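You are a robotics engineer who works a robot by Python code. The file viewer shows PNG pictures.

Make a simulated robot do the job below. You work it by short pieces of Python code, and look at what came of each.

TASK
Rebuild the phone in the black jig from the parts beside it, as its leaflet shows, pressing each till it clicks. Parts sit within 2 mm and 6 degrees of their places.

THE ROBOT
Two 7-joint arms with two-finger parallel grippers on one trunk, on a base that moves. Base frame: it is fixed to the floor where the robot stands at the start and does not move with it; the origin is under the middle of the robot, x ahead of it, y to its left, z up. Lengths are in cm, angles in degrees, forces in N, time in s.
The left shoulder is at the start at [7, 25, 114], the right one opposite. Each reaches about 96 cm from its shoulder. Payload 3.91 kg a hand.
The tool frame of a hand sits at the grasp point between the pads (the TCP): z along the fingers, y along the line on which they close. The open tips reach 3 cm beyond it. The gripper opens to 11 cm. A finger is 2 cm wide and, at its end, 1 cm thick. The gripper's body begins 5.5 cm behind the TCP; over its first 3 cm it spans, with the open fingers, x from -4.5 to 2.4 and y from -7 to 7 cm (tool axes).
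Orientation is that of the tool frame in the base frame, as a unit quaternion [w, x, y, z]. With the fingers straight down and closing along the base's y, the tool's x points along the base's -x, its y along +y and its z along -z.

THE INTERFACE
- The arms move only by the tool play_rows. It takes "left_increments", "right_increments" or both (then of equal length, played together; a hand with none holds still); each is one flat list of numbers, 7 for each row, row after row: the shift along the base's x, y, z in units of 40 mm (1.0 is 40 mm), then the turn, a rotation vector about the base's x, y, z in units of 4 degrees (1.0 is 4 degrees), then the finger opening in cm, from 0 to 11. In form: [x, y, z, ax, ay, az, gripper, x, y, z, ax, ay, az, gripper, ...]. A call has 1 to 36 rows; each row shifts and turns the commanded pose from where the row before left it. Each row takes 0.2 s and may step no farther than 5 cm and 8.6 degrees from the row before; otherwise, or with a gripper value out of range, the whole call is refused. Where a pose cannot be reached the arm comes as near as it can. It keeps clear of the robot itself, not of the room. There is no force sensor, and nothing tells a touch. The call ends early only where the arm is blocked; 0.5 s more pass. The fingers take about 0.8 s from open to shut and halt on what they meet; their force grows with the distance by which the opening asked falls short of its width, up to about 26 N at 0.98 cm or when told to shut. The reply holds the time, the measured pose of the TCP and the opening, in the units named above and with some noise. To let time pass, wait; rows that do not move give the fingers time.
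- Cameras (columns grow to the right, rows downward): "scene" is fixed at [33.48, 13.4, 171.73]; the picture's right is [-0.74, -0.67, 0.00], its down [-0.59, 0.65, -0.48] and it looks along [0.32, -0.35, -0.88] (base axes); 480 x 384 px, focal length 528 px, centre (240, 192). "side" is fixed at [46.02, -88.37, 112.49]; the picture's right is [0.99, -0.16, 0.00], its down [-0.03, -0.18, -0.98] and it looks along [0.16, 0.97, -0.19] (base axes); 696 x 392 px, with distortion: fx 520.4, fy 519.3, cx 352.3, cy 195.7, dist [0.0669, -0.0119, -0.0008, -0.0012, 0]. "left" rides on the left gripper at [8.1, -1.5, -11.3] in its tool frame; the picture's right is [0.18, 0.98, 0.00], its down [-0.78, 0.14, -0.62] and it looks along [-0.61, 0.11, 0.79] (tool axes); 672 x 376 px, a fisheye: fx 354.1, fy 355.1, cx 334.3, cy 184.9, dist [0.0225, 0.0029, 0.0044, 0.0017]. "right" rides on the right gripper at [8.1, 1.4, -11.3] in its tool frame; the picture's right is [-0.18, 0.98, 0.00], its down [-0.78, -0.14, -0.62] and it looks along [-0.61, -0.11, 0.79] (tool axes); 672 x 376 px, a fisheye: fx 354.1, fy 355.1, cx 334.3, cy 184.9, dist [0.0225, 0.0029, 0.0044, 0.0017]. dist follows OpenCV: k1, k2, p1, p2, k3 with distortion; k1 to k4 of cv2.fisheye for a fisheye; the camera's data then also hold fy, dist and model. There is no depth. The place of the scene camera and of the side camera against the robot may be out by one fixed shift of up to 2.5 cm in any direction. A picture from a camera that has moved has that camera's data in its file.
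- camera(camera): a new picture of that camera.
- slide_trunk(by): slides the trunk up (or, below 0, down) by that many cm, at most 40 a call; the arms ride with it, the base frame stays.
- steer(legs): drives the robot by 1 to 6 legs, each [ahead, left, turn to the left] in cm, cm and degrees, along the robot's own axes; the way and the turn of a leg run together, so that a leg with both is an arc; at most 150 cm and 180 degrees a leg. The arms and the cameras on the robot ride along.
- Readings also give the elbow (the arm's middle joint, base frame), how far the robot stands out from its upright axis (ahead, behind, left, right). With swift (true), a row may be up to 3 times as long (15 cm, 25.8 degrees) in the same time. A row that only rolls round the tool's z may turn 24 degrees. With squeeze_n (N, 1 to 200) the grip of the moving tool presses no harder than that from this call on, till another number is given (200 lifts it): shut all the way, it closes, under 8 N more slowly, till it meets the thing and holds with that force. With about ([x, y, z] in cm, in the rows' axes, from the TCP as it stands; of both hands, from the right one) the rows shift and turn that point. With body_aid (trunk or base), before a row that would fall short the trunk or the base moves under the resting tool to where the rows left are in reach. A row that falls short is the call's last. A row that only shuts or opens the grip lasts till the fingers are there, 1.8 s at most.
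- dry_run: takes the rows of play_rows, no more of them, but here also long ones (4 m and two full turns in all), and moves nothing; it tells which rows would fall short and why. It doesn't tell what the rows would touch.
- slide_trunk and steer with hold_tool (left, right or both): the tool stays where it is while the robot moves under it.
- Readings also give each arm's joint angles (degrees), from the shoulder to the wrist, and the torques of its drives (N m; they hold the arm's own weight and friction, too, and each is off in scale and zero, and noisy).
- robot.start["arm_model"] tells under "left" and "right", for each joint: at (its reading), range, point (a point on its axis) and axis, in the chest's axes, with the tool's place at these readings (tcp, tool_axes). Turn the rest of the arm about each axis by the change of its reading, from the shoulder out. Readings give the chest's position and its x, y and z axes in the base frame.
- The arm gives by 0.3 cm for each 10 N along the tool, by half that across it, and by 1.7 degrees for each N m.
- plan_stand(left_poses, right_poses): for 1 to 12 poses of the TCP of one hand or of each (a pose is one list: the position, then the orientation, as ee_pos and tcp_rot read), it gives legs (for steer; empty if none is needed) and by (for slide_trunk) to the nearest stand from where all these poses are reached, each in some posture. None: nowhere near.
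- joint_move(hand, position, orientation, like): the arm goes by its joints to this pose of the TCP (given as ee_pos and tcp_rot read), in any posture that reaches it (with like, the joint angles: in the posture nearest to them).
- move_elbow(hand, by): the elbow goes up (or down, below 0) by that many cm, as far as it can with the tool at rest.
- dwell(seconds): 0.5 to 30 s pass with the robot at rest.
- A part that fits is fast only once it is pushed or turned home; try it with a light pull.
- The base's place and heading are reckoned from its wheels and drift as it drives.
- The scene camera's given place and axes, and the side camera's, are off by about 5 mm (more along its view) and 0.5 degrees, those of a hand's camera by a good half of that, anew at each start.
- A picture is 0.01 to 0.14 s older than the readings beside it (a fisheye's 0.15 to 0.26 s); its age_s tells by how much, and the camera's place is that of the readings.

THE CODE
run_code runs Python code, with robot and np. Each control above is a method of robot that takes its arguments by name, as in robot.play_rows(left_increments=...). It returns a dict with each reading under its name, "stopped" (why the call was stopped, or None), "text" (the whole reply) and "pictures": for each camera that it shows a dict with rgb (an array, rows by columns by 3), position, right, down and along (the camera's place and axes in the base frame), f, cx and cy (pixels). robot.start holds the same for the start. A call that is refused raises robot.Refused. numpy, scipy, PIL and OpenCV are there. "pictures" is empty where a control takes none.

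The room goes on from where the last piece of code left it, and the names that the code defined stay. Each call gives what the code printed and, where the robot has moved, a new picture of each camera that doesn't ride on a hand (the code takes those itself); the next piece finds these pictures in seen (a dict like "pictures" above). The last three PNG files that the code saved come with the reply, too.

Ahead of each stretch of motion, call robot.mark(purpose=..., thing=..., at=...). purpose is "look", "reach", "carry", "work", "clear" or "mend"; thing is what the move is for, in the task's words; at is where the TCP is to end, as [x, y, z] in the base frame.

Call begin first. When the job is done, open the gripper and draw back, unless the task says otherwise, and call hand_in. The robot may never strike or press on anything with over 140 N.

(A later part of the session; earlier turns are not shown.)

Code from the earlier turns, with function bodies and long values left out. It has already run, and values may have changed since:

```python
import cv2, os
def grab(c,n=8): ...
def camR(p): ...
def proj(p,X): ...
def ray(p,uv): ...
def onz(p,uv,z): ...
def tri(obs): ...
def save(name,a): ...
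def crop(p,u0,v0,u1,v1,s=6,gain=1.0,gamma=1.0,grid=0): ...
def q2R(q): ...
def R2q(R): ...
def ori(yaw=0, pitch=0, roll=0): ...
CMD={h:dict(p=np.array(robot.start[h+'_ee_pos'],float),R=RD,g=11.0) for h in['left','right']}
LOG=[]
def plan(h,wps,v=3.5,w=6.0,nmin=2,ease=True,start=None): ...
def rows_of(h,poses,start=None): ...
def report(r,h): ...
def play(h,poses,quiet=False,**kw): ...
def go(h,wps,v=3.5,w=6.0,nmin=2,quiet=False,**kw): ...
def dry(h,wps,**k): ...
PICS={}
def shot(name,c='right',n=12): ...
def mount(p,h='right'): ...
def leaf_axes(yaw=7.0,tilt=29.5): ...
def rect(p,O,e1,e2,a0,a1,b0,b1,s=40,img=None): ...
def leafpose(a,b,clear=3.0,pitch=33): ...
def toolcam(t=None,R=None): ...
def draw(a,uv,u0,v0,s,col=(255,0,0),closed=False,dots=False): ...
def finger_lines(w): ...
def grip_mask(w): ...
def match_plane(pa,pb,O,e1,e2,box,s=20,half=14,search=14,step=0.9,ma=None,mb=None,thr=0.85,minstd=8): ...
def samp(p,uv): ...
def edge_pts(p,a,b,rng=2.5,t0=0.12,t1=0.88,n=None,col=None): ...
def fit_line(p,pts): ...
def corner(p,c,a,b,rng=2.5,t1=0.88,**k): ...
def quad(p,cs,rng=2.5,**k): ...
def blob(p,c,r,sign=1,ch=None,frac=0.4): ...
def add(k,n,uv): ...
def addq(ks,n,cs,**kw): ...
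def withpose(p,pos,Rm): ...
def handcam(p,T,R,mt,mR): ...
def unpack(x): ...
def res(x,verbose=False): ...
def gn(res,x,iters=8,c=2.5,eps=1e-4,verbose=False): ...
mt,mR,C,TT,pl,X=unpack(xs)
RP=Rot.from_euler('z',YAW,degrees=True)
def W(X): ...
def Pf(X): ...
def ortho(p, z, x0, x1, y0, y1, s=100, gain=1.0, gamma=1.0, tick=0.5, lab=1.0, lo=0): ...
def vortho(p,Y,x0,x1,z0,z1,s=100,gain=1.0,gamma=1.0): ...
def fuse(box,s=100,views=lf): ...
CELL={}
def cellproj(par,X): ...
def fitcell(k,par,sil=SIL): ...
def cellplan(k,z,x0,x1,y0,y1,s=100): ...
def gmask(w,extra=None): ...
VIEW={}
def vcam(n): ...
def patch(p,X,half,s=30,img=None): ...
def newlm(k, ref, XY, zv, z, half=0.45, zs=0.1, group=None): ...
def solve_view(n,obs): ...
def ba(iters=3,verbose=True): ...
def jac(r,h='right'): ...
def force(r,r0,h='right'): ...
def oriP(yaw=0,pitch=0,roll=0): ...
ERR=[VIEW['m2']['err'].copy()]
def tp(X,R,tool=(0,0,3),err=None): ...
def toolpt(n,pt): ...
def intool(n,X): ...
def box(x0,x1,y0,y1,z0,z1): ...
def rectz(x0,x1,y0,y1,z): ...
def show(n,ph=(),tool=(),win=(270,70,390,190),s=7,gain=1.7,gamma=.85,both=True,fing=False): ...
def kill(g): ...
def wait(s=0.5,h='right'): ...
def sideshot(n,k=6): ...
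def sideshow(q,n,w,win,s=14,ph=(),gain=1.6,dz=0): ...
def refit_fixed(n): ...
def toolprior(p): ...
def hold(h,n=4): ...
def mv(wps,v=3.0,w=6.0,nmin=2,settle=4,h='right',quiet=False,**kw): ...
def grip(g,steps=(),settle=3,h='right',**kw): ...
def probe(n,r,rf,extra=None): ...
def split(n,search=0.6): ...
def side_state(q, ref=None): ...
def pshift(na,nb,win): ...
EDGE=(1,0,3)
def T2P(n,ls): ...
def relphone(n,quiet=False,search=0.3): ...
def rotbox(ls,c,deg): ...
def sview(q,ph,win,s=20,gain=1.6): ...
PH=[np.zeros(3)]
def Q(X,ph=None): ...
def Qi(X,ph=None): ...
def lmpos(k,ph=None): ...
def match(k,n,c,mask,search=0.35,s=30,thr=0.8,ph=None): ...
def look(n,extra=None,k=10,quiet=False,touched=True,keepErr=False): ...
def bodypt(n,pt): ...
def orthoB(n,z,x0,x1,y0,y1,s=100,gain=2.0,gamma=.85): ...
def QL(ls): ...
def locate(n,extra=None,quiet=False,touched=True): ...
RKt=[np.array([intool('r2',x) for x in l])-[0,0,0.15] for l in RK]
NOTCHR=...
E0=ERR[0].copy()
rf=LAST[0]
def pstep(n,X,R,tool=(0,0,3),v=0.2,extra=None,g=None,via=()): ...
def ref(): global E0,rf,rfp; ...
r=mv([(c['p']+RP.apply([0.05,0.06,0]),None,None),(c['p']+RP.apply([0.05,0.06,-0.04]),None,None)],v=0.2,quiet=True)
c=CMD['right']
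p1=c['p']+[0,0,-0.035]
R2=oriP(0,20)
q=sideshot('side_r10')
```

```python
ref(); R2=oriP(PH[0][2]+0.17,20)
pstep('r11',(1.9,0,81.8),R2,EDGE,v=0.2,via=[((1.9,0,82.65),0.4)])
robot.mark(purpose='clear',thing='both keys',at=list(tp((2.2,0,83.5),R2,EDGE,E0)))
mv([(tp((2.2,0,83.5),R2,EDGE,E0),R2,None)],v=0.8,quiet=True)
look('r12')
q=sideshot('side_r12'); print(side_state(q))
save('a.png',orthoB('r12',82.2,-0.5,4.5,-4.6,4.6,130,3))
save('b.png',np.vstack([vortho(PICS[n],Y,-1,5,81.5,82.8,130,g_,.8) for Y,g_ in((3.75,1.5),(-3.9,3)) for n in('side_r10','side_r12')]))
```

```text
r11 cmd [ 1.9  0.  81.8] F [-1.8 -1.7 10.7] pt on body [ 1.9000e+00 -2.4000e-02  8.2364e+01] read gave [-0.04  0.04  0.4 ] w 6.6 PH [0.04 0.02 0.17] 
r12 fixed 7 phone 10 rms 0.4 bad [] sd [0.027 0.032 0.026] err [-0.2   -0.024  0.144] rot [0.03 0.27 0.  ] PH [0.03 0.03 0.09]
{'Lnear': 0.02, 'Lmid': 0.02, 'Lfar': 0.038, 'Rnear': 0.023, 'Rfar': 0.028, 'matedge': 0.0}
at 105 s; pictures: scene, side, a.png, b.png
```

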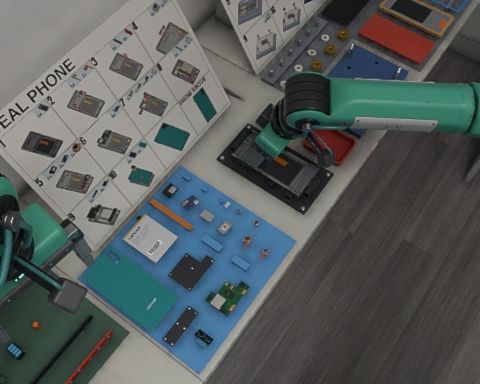

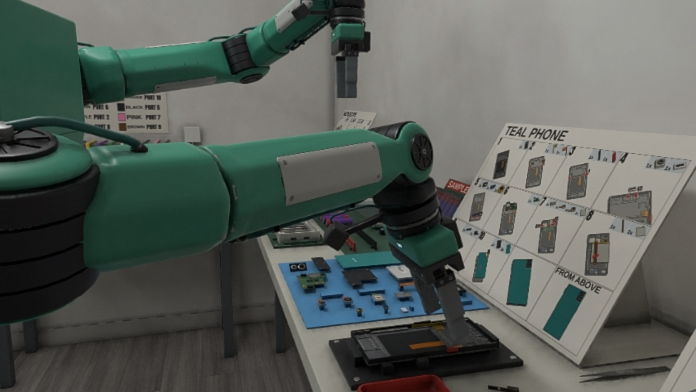

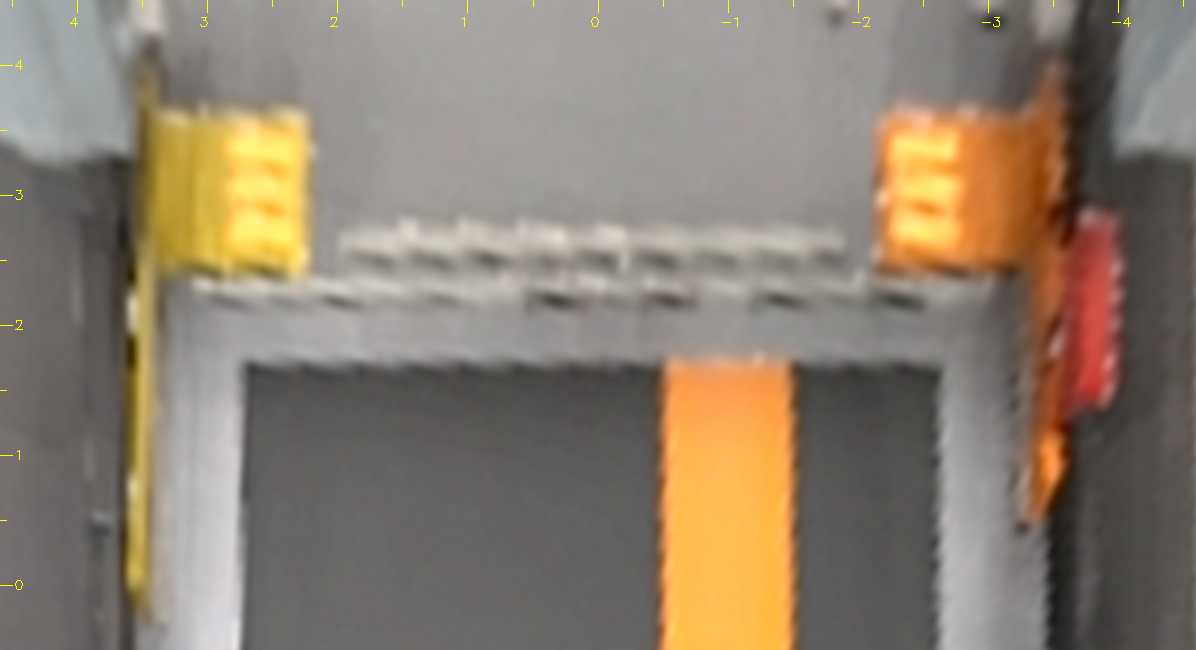

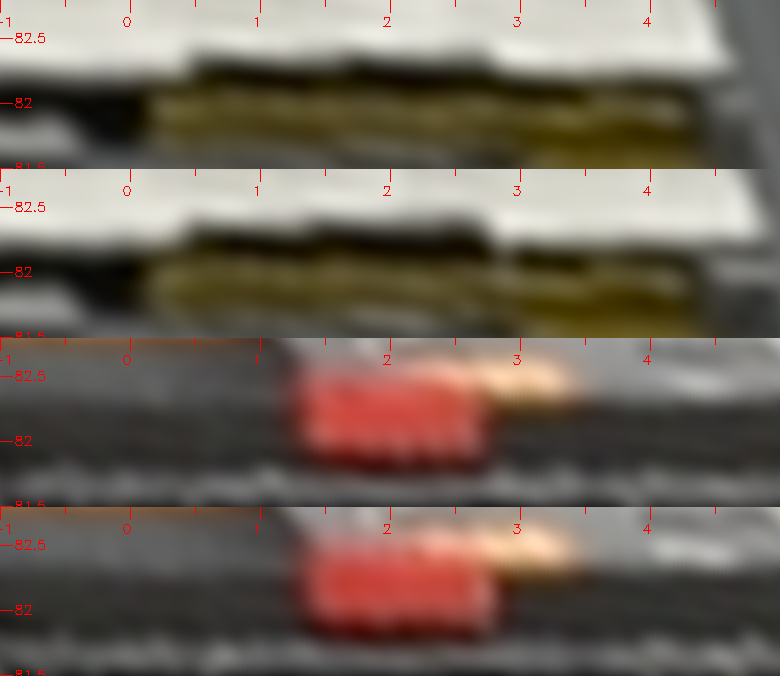

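```python
tiles=[]
for n in('r10','r11','r12'):
    tiles.append(np.hstack([orthoB(n,82.2,-0.3,3.6,3.0,4.4,170,4),orthoB(n,82.2,-0.3,3.6,-4.4,-3.0,170,3)]))
save('a.png',np.hstack(tiles))
for h,c,r in LOG[-4:]: print(r['time'],Pf(c['p']).round(2),(np.array(r['right_ee_pos'])-c['p']).round(2),r['right_tcp_rot'],r['right_joint torques'])
print([bodypt('r11',(1,y,3)).round(3) for y in(3.75,-3.75)])
```

```text
97.5 [ 1.93 -3.67 85.15] [-0.25 -0.05  0.31] [0.173, -0.049, 0.984, 0.007] [19.51, 4.46, 11.05, 4.1, 0.11, -0.23, 0.3]
100.0 [ 2.04  0.1  86.15] [-0.15 -0.05  0.34] [0.171, -0.052, 0.984, 0.009] [19.26, 3.73, 11.29, 4.04, 0.08, -0.19, 0.32]
102.7 [1.950e+00 6.000e-02 8.475e+01] [-0.19 -0.02  0.75] [0.174, -0.057, 0.983, 0.009] [13.85, 2.07, 6.22, 3.12, 0.72, -0.03, 0.34]
104.6 [2.220e+00 3.000e-02 8.645e+01] [-0.36 -0.07  0.25] [0.172, -0.055, 0.984, 0.011] [19.85, 3.85, 11.1, 3.96, 0.05, -0.18, 0.34]
[array([ 1.888,  3.726, 82.351]), array([ 1.913, -3.774, 82.378])]
at 105 s; pictures: a.png
```

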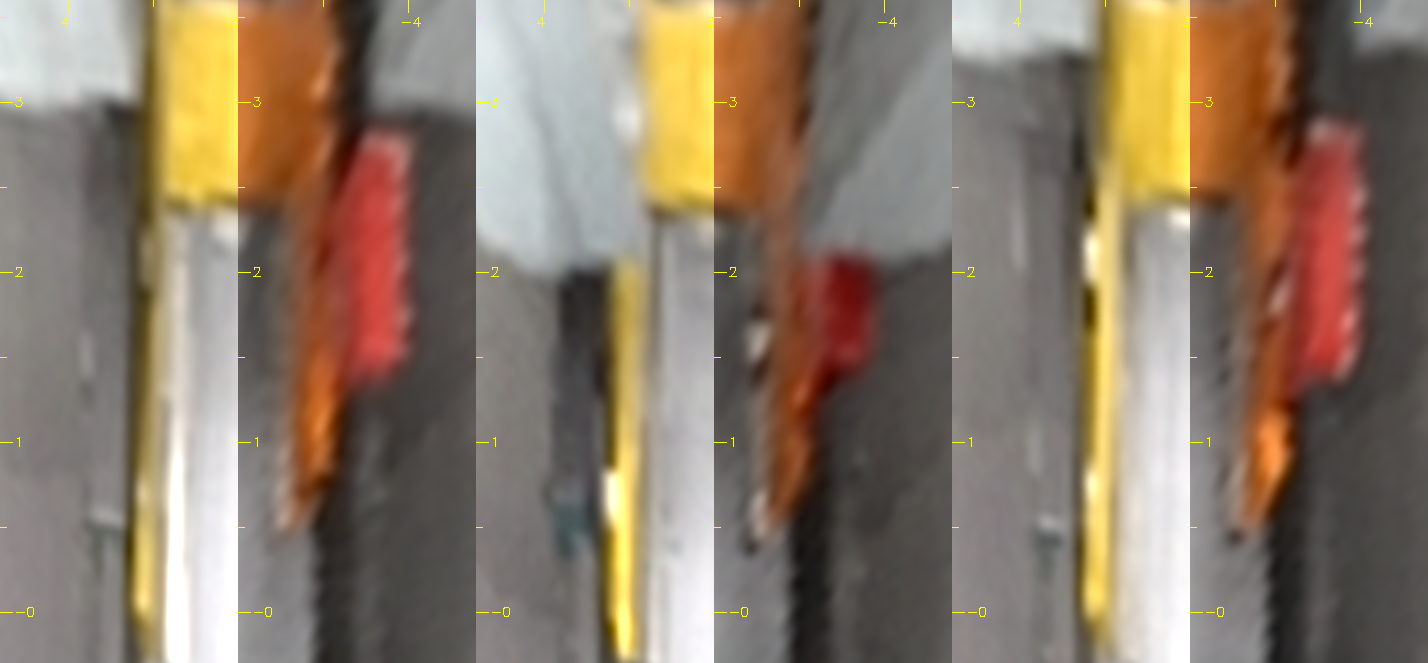

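```python
R=oriP(PH[0][2]+3.4,0)
robot.mark(purpose='work',thing='press both keys home',at=list(tp((1.83,0,82.3),R)))
E1=RP.apply([-0.16,0.0,0.14])
mv([(tp(Q((1.83,0,83.0)),R,err=E1),R,6.55)],v=1,quiet=True)
look('r13',touched=False); print(bodypt('r13',(0,0,3)).round(3),[bodypt('r13',(0,y,3)).round(2) for y in(3.75,-3.75)]); ref()
pstep('r14',(1.83,0,81.45),R,v=0.22,via=[((1.83,0,82.65),0.4)])
q=sideshot('side_r14'); print(side_state(q))
save('a.png',np.hstack([np.hstack([orthoB(n,82.2,-0.3,3.6,3.0,4.4,170,4),orthoB(n,82.2,-0.3,3.6,-4.4,-3.0,170,3)]) for n in('r13','r14')]))
save('b.png',np.vstack([vortho(PICS[n],Y,-1,5,81.5,82.8,130,g_,.8) for Y,g_ in((3.75,1.5),(-3.9,3)) for n in('side_r14',)]))
```

```text
r13 fixed 6 phone 11 rms 0.35 bad [] sd [0.016 0.014 0.023] err [-0.09   0.023  0.161] rot [-0.15 -0.04  0.16] PH [0.04 0.03 0.11]
[1.8980e+00 1.5000e-02 8.3021e+01] [array([ 1.67,  3.76, 83.01]), array([ 2.13, -3.73, 83.03])]
r14 cmd [ 1.83  0.   81.45] F [-3.3 -1.  17.2] pt on body [ 1.851e+00 -1.700e-02  8.229e+01] read gave [-0.05  0.02  0.84] w 6.56 PH [ 0.03  0.06 -0.04] 
{'Lnear': 0.014, 'Lmid': 0.013, 'Lfar': 0.033, 'Rnear': 0.017, 'Rfar': 0.013, 'matedge': -0.0}
at 109 s; pictures: scene, side, a.png, b.png
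```

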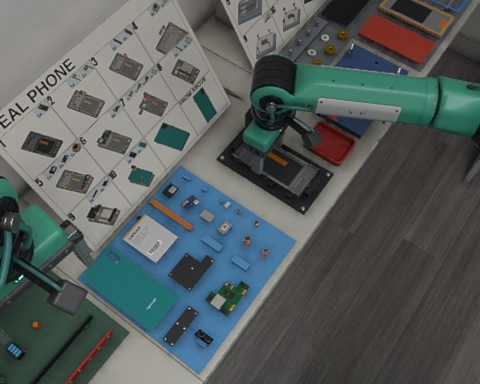

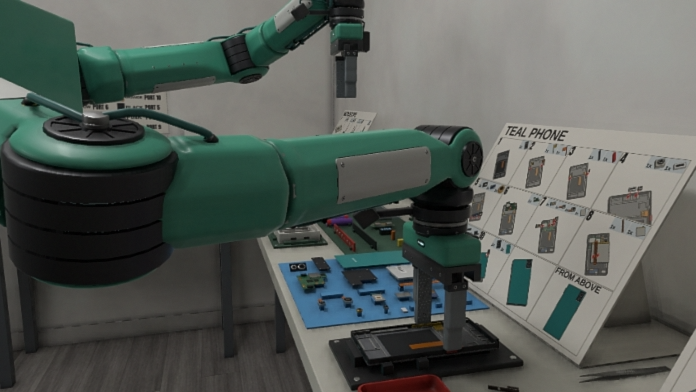

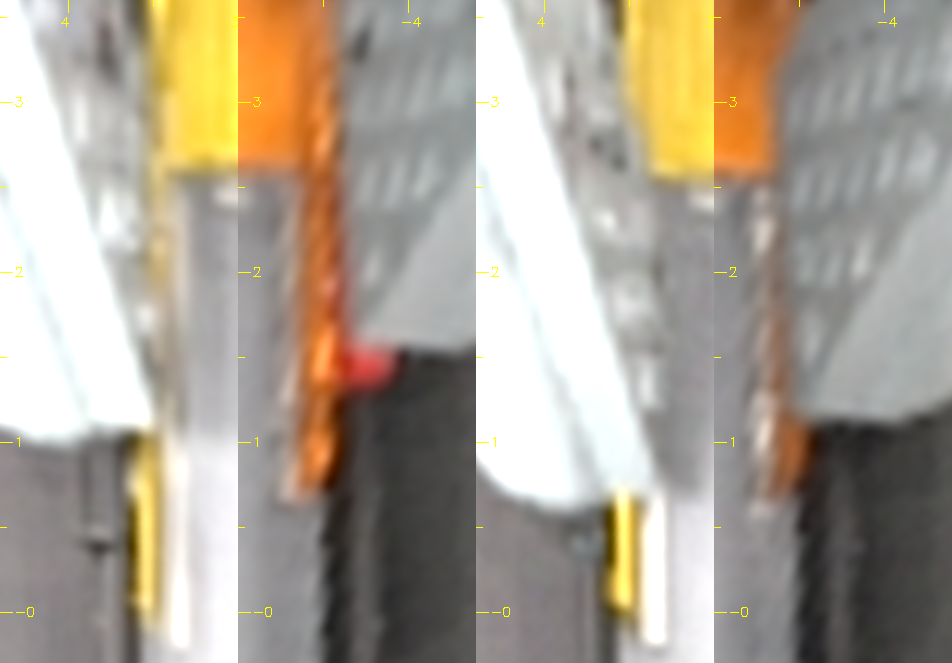

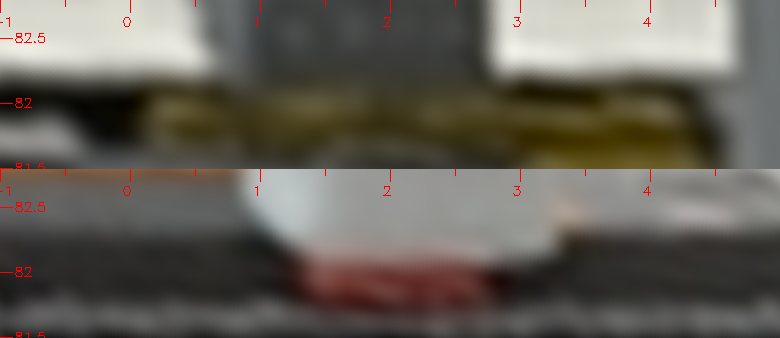

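```python
R=CMD['right']['R']
robot.mark(purpose='clear',thing='side keys',at=list(tp(Q((1.83,0,83.6)),R,err=E0)))
r=mv([(tp(Q((1.83,0,82.5)),R,err=E0),R,None,0.5),(tp(Q((1.83,0,83.6)),R,err=E0),R,None,1.0)])
look('r15'); q=sideshot('side_r15')
print(side_state(q))
rows=[]
for n in ['side_r4','side_r12','side_r15']:
    rows.append(np.hstack([vortho(PICS[n],3.75,-1,5,81.5,82.8,130,1.5,.8),vortho(PICS[n],-3.9,-1,5,81.5,82.8,130,3,.8)]))
save('a.png',np.vstack(rows))
save('b.png',crop(PICS['r15'],200,40,480,220,4,1.6,.85,grid=20))
```

```text
right t 111.7 pos [ 67.22 -31.61  86.71] err [-0.28 -0.    0.27] rot err [-0.23 -0.02  0.18] w 6.61 stopped None
r15 fixed 6 phone 12 rms 0.4 bad [] sd [0.024 0.031 0.03 ] err [-0.109  0.092  0.164] rot [-0.15 -0.08  0.15] PH [0.04 0.03 0.11]
{'Lnear': 0.017, 'Lmid': 0.019, 'Lfar': 0.007, 'Rnear': 0.022, 'Rfar': 0.026, 'matedge': 0.0}
at 112 s; pictures: scene, side, a.png, b.png
```

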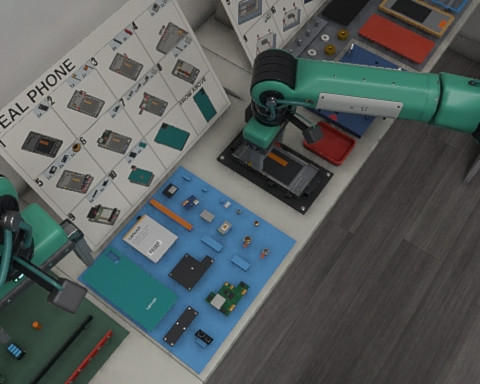

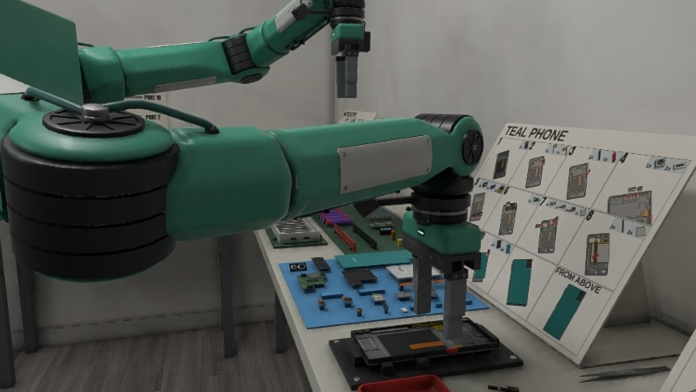

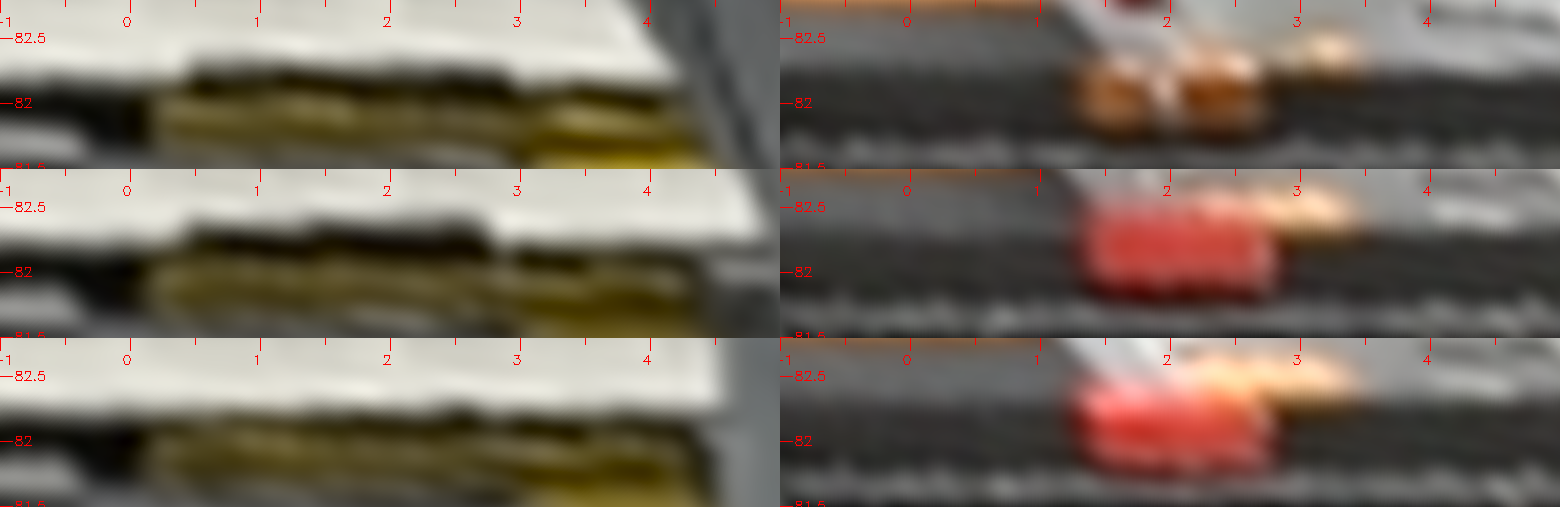

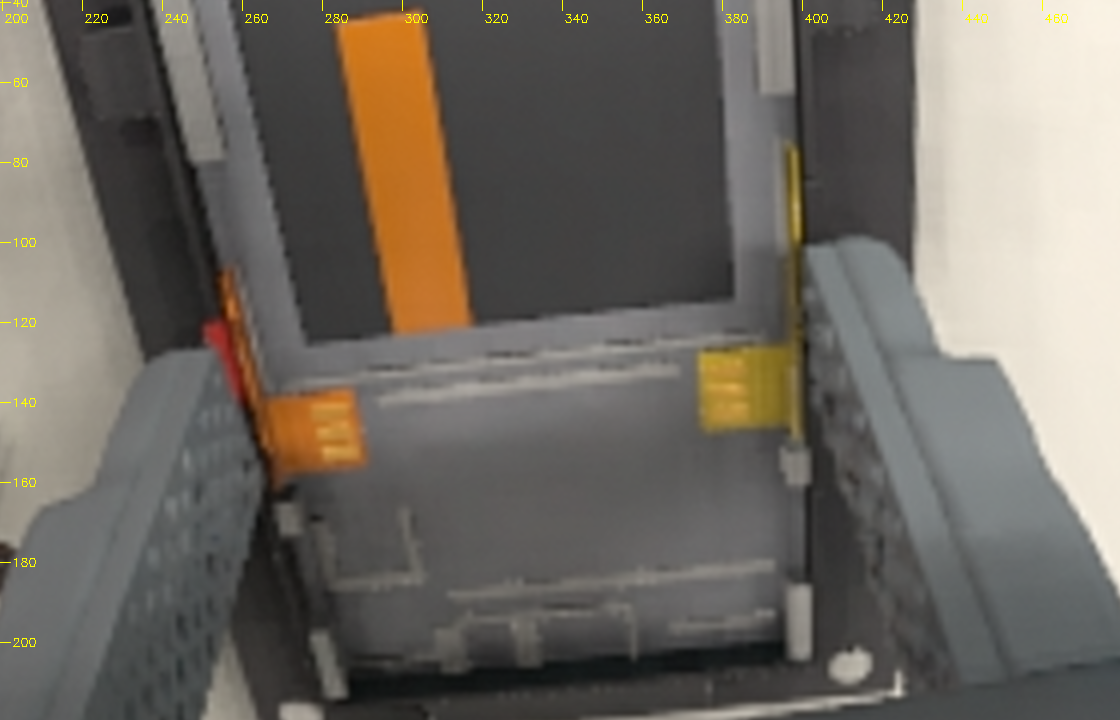

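```python
def vraw(p,Y,x0,x1,z0,z1,s=100):
    xs=x0+(np.arange(int(round((x1-x0)*s)))+.5)/s; zs=z1-(np.arange(int(round((z1-z0)*s)))+.5)/s
    Xg,Z=np.meshgrid(xs,zs)
    uv=proj(p,W(np.stack([Xg,np.full_like(Xg,Y),Z],-1))).astype(np.float32)
    return cv2.remap(np.asarray(p['rgb'],np.float32),uv[...,0],uv[...,1],cv2.INTER_CUBIC),xs,zs
for n in ['side_r4','side_r6','side_r7','side_r8','side_r9','side_r10','side_r12','side_r14','side_r15']:
    a,xs,zs=vraw(PICS[n],-3.9,1.2,3.0,81.4,82.9)
    out=[]
    for (xa,xb) in[(1.5,1.9),(1.9,2.3),(2.3,2.6)]:
        pr=(a[...,0]-a[...,1])[:,(xs>xa)&(xs<xb)].mean(1); h=pr.max()/2; idx=np.where(pr>h)[0]
        out.append((round(zs[idx[0]],2),round(zs[idx[-1]],2)))
    print(n,out)
save('a.png',np.vstack([np.hstack([crop(PICS[n],425,335,475,362,12,2.2,.85) for n in ns]) for ns in (['side_r4','side_r12'],['side_r14','side_r15'])]))
```

```text
side_r4 [(np.float64(82.9), np.float64(81.84)), (np.float64(82.44), np.float64(81.88)), (np.float64(82.44), np.float64(81.84))]
Traceback (most recent call last):
  File "code72", line 11, in <module>
    out.append((round(zs[idx[0]],2),round(zs[idx[-1]],2)))
                         ~~~^^^
IndexError: index 0 is out of bounds for axis 0 with size 0
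at 112 s; pictures: none, as the robot has not moved
```

```python
for n in ['side_r6','side_r7','side_r8','side_r9','side_r10','side_r12','side_r14','side_r15']:
    a,xs,zs=vraw(PICS[n],-3.9,1.2,3.0,81.4,82.75)
    out=[]
    for (xa,xb) in[(1.5,1.9),(1.9,2.3),(2.3,2.6)]:
        pr=(a[...,0]-a[...,1])[:,(xs>xa)&(xs<xb)].mean(1); h=pr.max()/2; idx=np.where(pr>h)[0]
        if len(idx): out.append((float(round(zs[idx[0]],2)),float(round(zs[idx[-1]],2)),int(h)))
    print(n,out)
uv=proj(C['side0'],W([2,-3.9,82.1]));print(uv)
u,v=int(uv[0]),int(uv[1])
save('a.png',np.vstack([np.hstack([crop(PICS[n],u-18,v-10,u+18,v+10,18,2.2,.85) for n in ns]) for ns in (['side_r4','side_r12'],['side_r14','side_r15'])]))
save('b.png',np.hstack([orthoB(n,82.25,0,5,-4.6,-2.6,120) for n in ['r4','r12','r15']]))
```

```text
side_r6 [(82.54, 81.94, 7)]
side_r7 [(82.54, 81.94, 8), (81.44, 81.4, 0)]
side_r8 [(82.58, 82.02, 9), (81.54, 81.46, 0), (81.47, 81.42, 0)]
side_r9 [(82.54, 82.0, 8), (82.28, 82.0, 0), (81.4, 81.4, 0)]
side_r10 [(82.5, 81.92, 23), (82.54, 81.92, 23), (82.56, 81.92, 20)]
side_r12 [(82.5, 81.92, 22), (82.54, 81.94, 23), (82.56, 81.92, 22)]
side_r14 [(82.12, 81.74, 8), (82.12, 81.74, 8), (82.12, 81.74, 8)]
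side_r15 [(82.42, 81.86, 26), (82.44, 81.84, 25), (82.58, 81.82, 22)]
[451.26549653 350.00693221]
at 112 s; pictures: a.png, b.png
```

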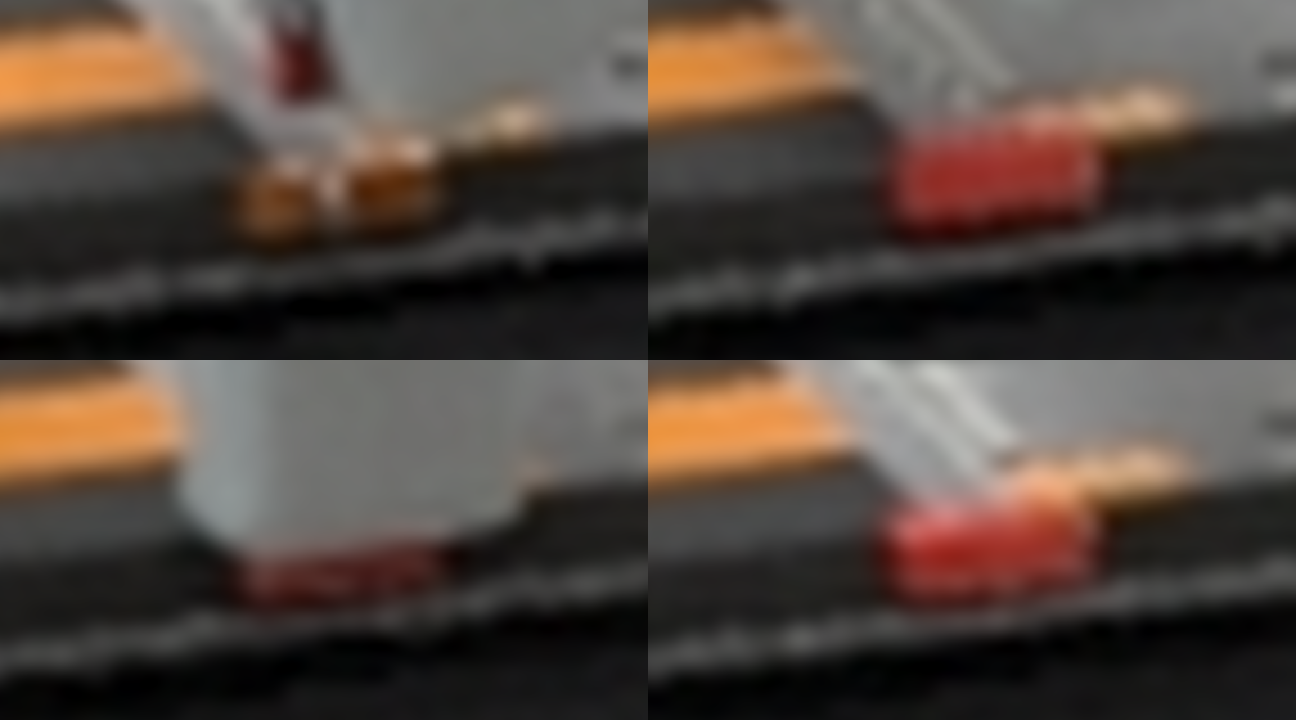

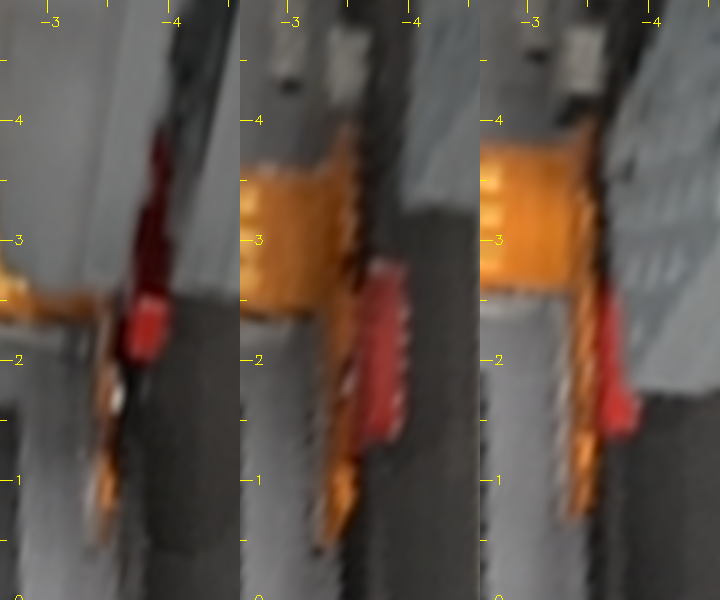

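```python
print(list(CELL), [np.shape(CELL[k][1]) for k in CELL])
save('a.png',CELL[4][1]); save('b.png',CELL[5][1]); save('c.png',CELL[6][1])
```

```text
[1, 2, 3, 4, 5, 6, 7, 8, 9, 10, 11] [(1062, 1250, 3), (1062, 1250, 3), (1062, 1250, 3), (1062, 1250, 3), (1062, 1250, 3), (1062, 1250, 3), (1062, 1250, 3), (1062, 1250, 3), (1062, 1250, 3), (1062, 1250, 3), (1062, 1250, 3)]
at 112 s; pictures: a.png, b.png, c.png
```

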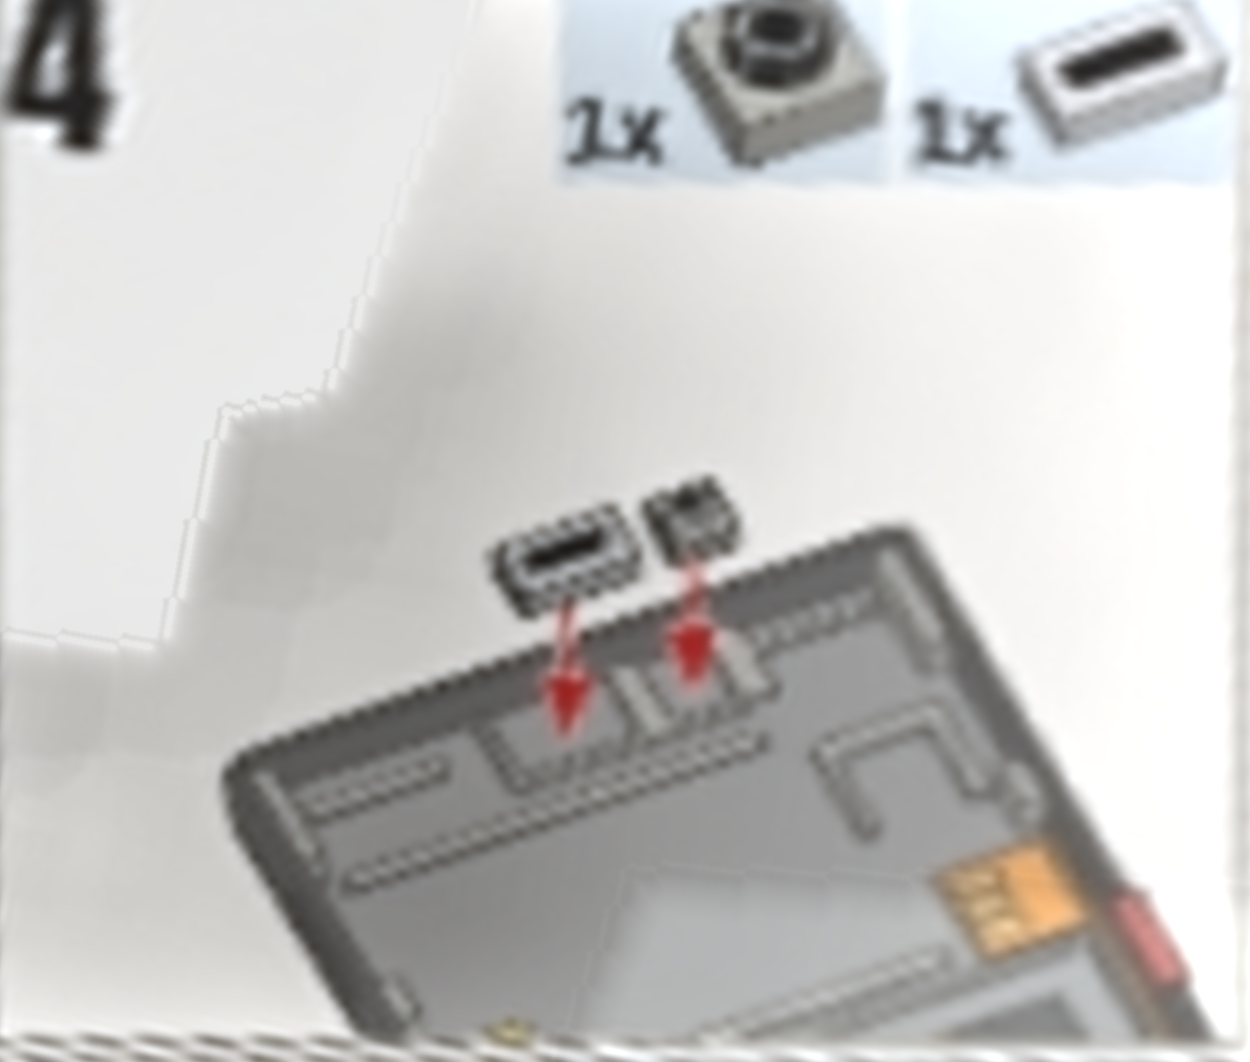

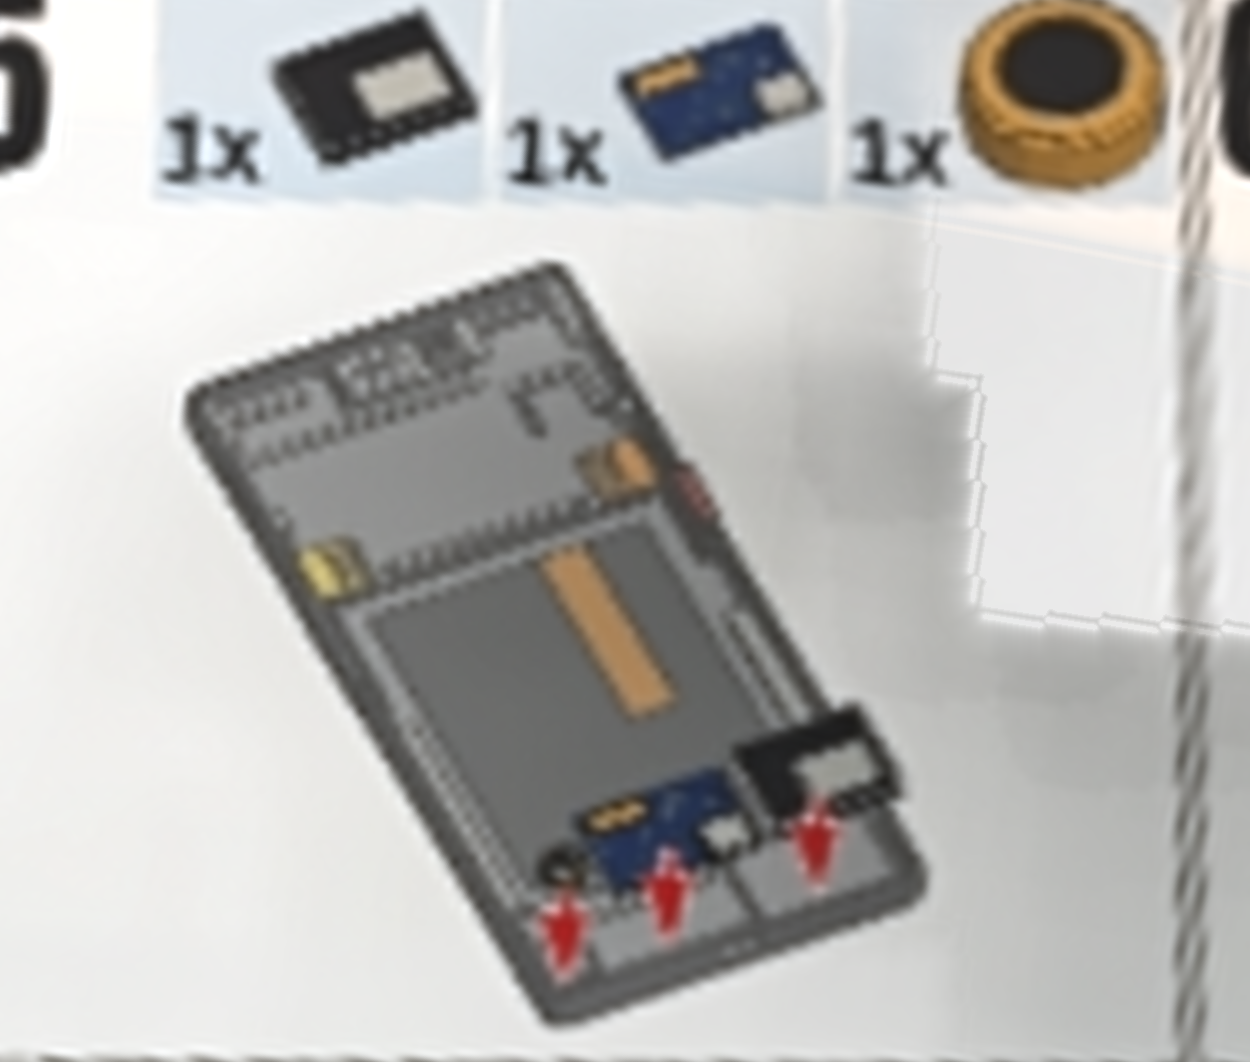

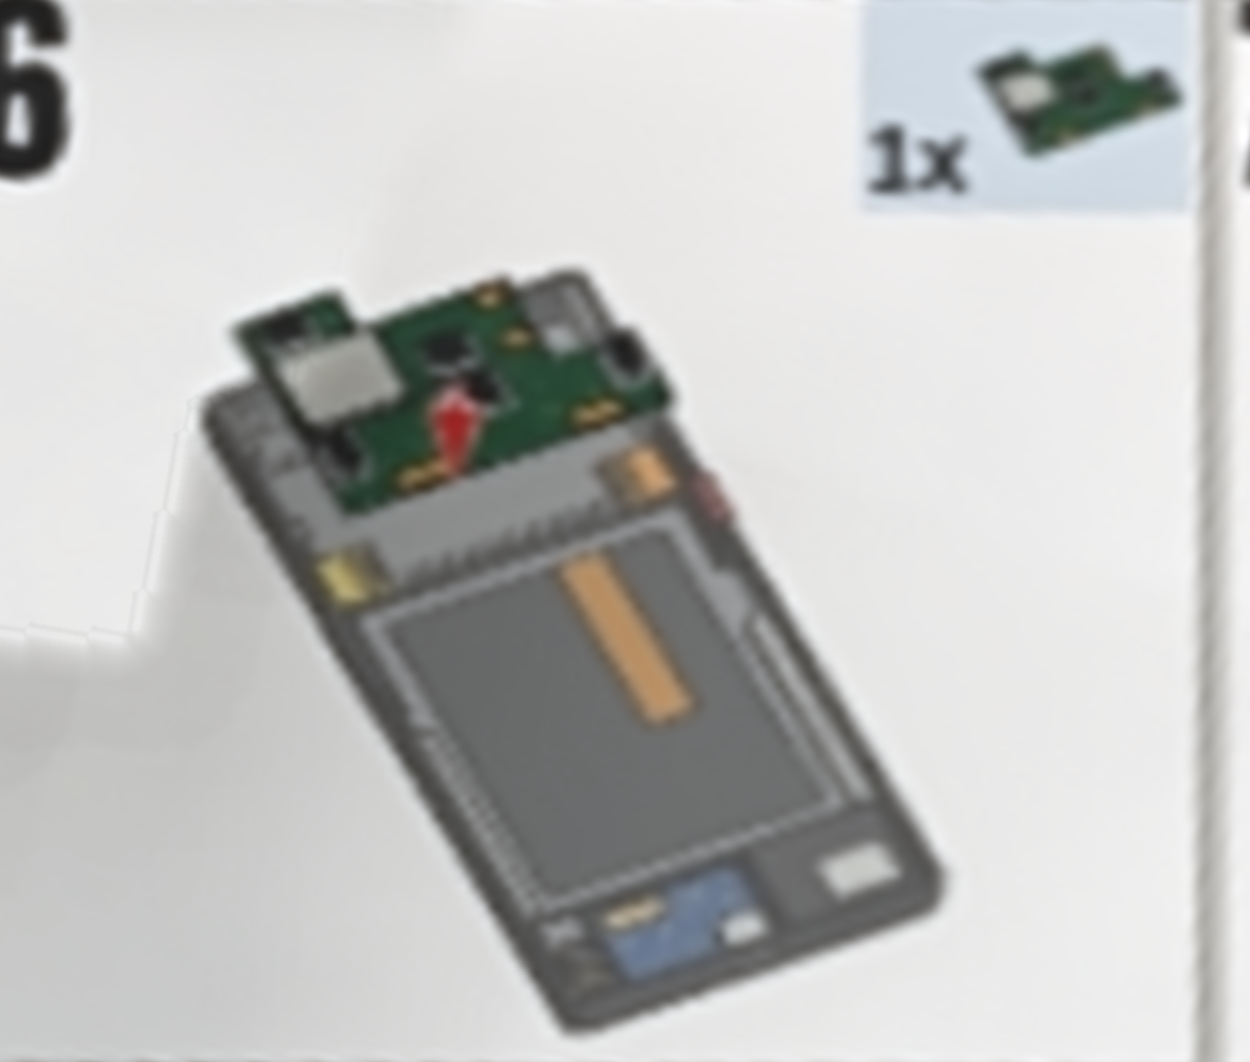

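```python
for n in VIEW: 
    if 'T' in VIEW[n]: print(n,Pf(VIEW[n]['T']).round(1),end='; ')
save('a.png',np.vstack([ortho(vcam(n),80.8,-2,5.5,10.8,14.3,130,1.4,.9).transpose(1,0,2) for n in ['m1','m2','k1']]))
save('b.png',np.vstack([orthoB(n,81.83,5.8,8.5,-3.9,3.9,150,2.0) for n in ['r15','ph1','ph2']]))
```

```text
right0 [-19.1  -0.3 105. ]; ph1 [-5.1  0.4 93. ]; ph2 [ 3.9  0.9 88.5]; m1 [ 9.1 20.1 89.1]; m2 [-2.2 20.2 88.1]; lf910 [15.3 23.6 89.4]; y1 [-0.3 21.2 85. ]; y2 [-0.1 21.2 84.7]; y3 [-0.3 21.1 83.9]; y4 [-0.4 21.1 84. ]; y5 [ 1.8  3.5 85.9]; y6 [ 1.7  3.5 85. ]; y7 [ 1.7  3.5 84.9]; y8 [ 1.7  3.6 84.8]; y9 [ 1.6  3.5 85. ]; o1 [-7.7 20.  85. ]; o2 [-7.5 19.9 84.1]; o3 [ 1.2 -3.6 86. ]; o4 [ 1.3 -3.5 85.1]; o5 [ 1.3 -3.5 85.1]; o6 [ 1.3 -0.1 86.1]; o7 [ 1.4  0.1 85.2]; o8 [ 2.6  0.1 85.9]; o9 [ 2.8 -0.  84.9]; o10 [ 2.8 -0.  84.9]; o11 [ 2.9 -0.  86.5]; k1 [12.5 12.7 85. ]; k2 [12.6 12.7 84.2]; k3 [12.6 12.7 84.1]; k4 [ 1.7  3.8 85.8]; k5 [ 1.7  3.8 85.2]; k6 [ 1.7  3.8 86.4]; r1 [ 7.8 12.5 85.2]; r2 [ 7.7 12.5 84.2]; r3 [ 7.7 12.5 84.1]; r4 [ 1.8 -3.8 86. ]; r5 [ 1.8 -3.9 85.5]; r6 [ 1.6 -3.9 85.4]; r7 [ 1.6 -3.9 85.3]; r8 [ 1.7 -3.8 85.4]; r9 [ 1.8 -3.8 85.4]; r10 [ 1.9  0.1 86.4]; r11 [ 1.9  0.  85.5]; r12 [ 2.   0.  86.6]; r13 [ 1.9  0.1 86. ]; r14 [ 1.9  0.1 85.3]; r15 [ 1.8  0.1 86.6];
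at 112 s; pictures: a.png, b.png
```

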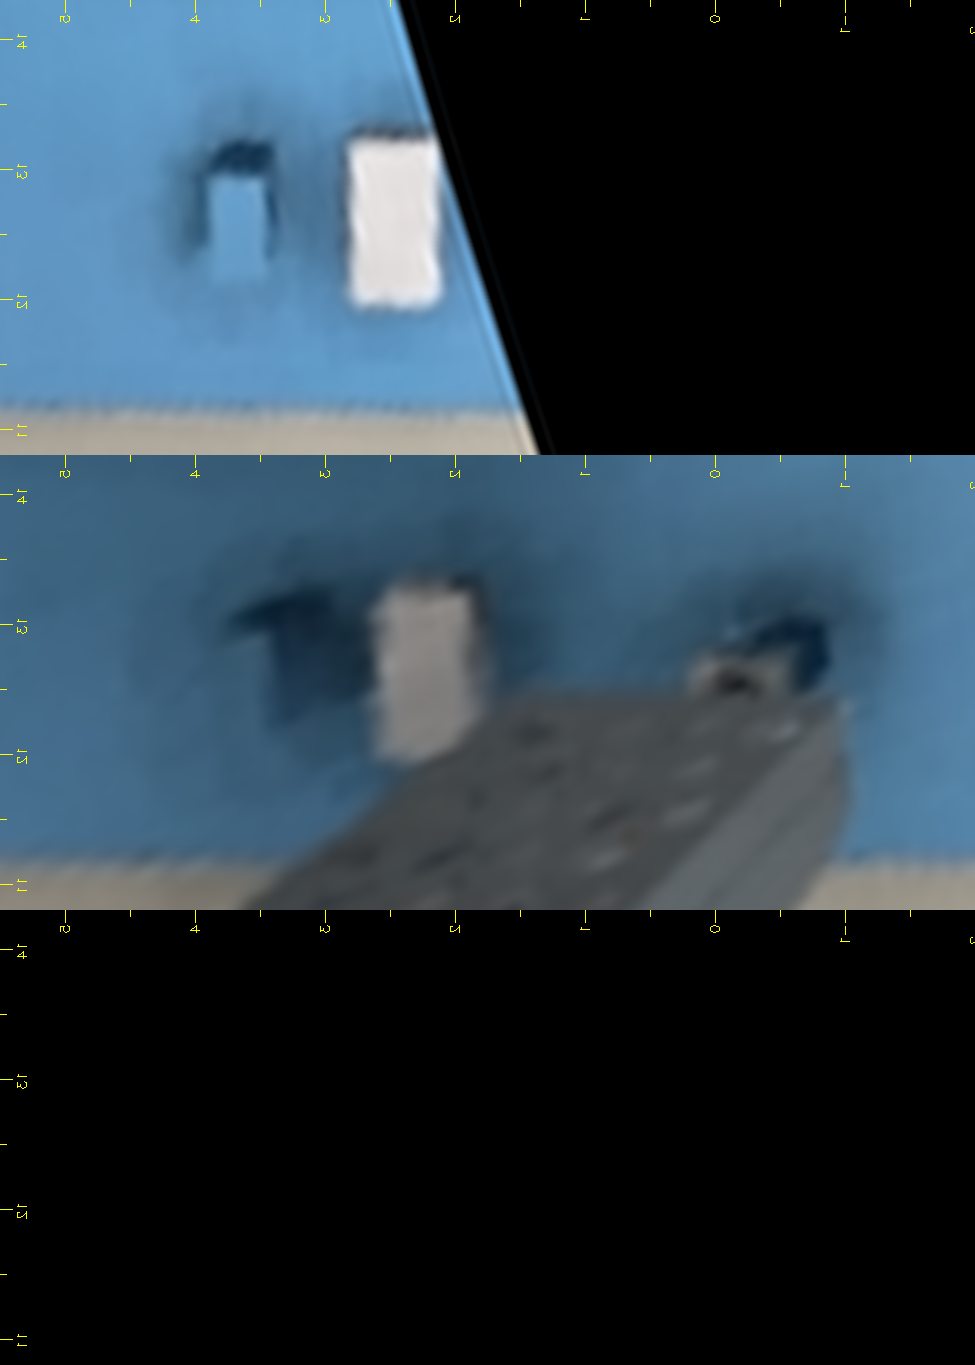

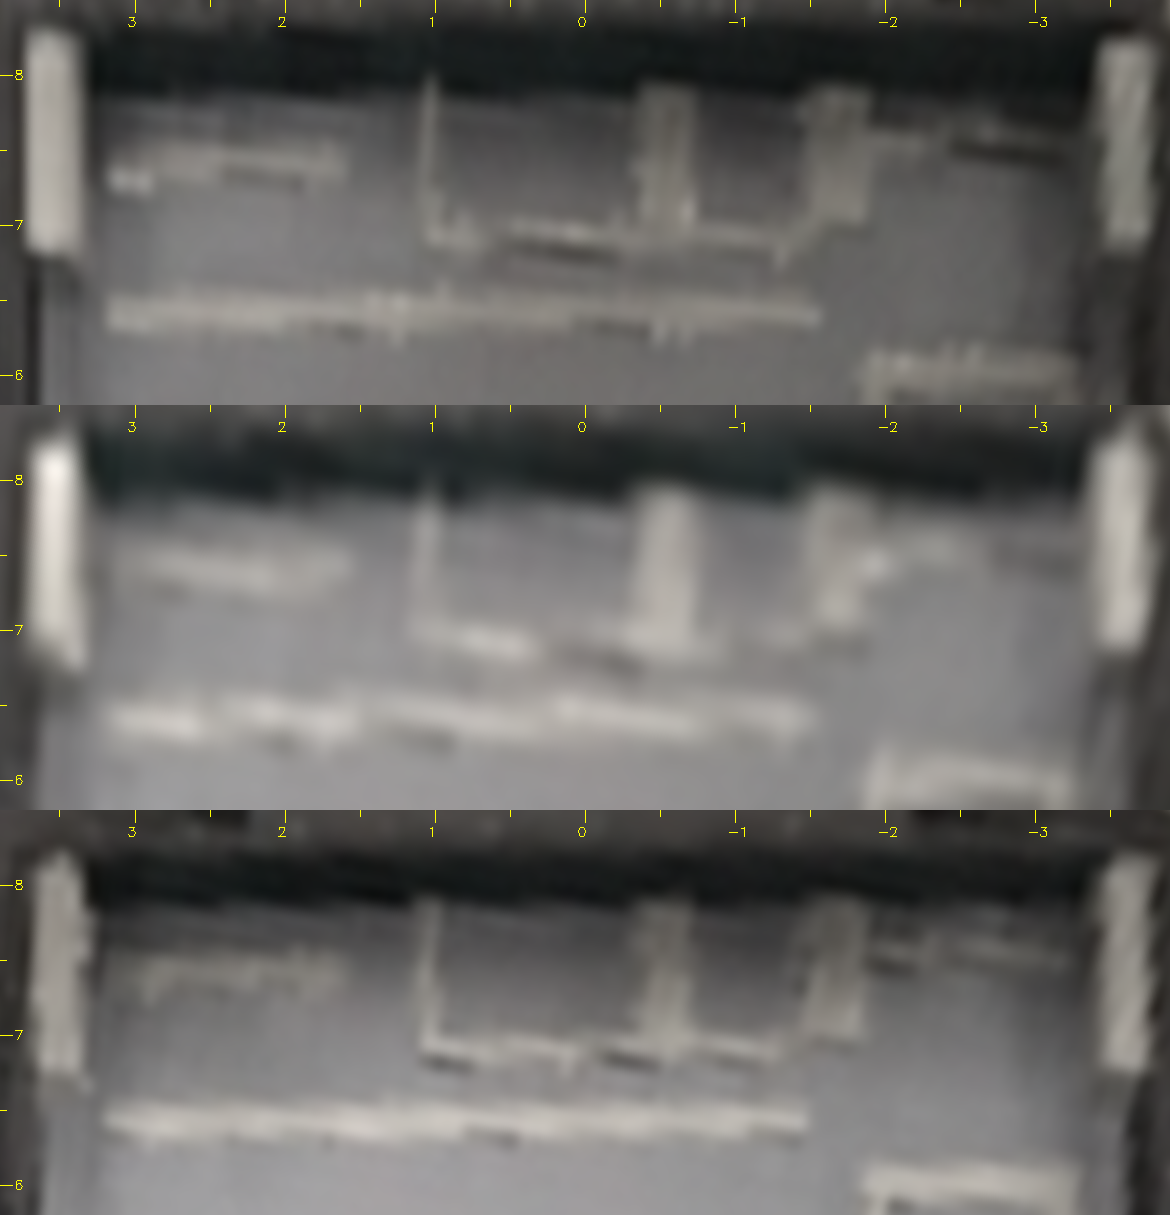

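```python
R=oriP(0,0)
robot.mark(purpose='reach',thing='front camera',at=list(tp((-0.8,12.55,81.0),R)))
r=mv([(tp((0.3,7.5,83.6),R),R,3.5),(tp((-0.8,12.55,82.3),R),R,2.2)],v=3.0)
look('f1'); q=sideshot('side_f1')
save('a.png',show('f1',box(-0.55,0.15,12.2,12.9,80.8,81.1),win=(280,70,380,170),s=7,gain=1.5))
save('b.png',np.hstack([ortho(vcam('f1'),z,-1.5,1,11.3,13.8,200,1.5,.9) for z in(81.1,)]+[vortho(q,12.55,-1.5,1,79.8,82.3,200,1.8,.9)]))
save('c.png',crop(PICS['f1'],0,0,672,376,2,1.4,.9,grid=50))
```

```text
right t 114.4 pos [ 63.33 -19.43  85.38] err [-0.2   0.11  0.24] rot err [-0.11 -0.01 -0.24] w 2.66 stopped None
f1 fixed 11 phone 12 rms 0.32 bad ['lL'] sd [0.015 0.014 0.018] err [-0.104  0.08   0.122] rot [-0.07 -0.02 -0.18] PH [ 0.04 -0.    0.13]
at 114 s; pictures: scene, side, a.png, b.png, c.png
```

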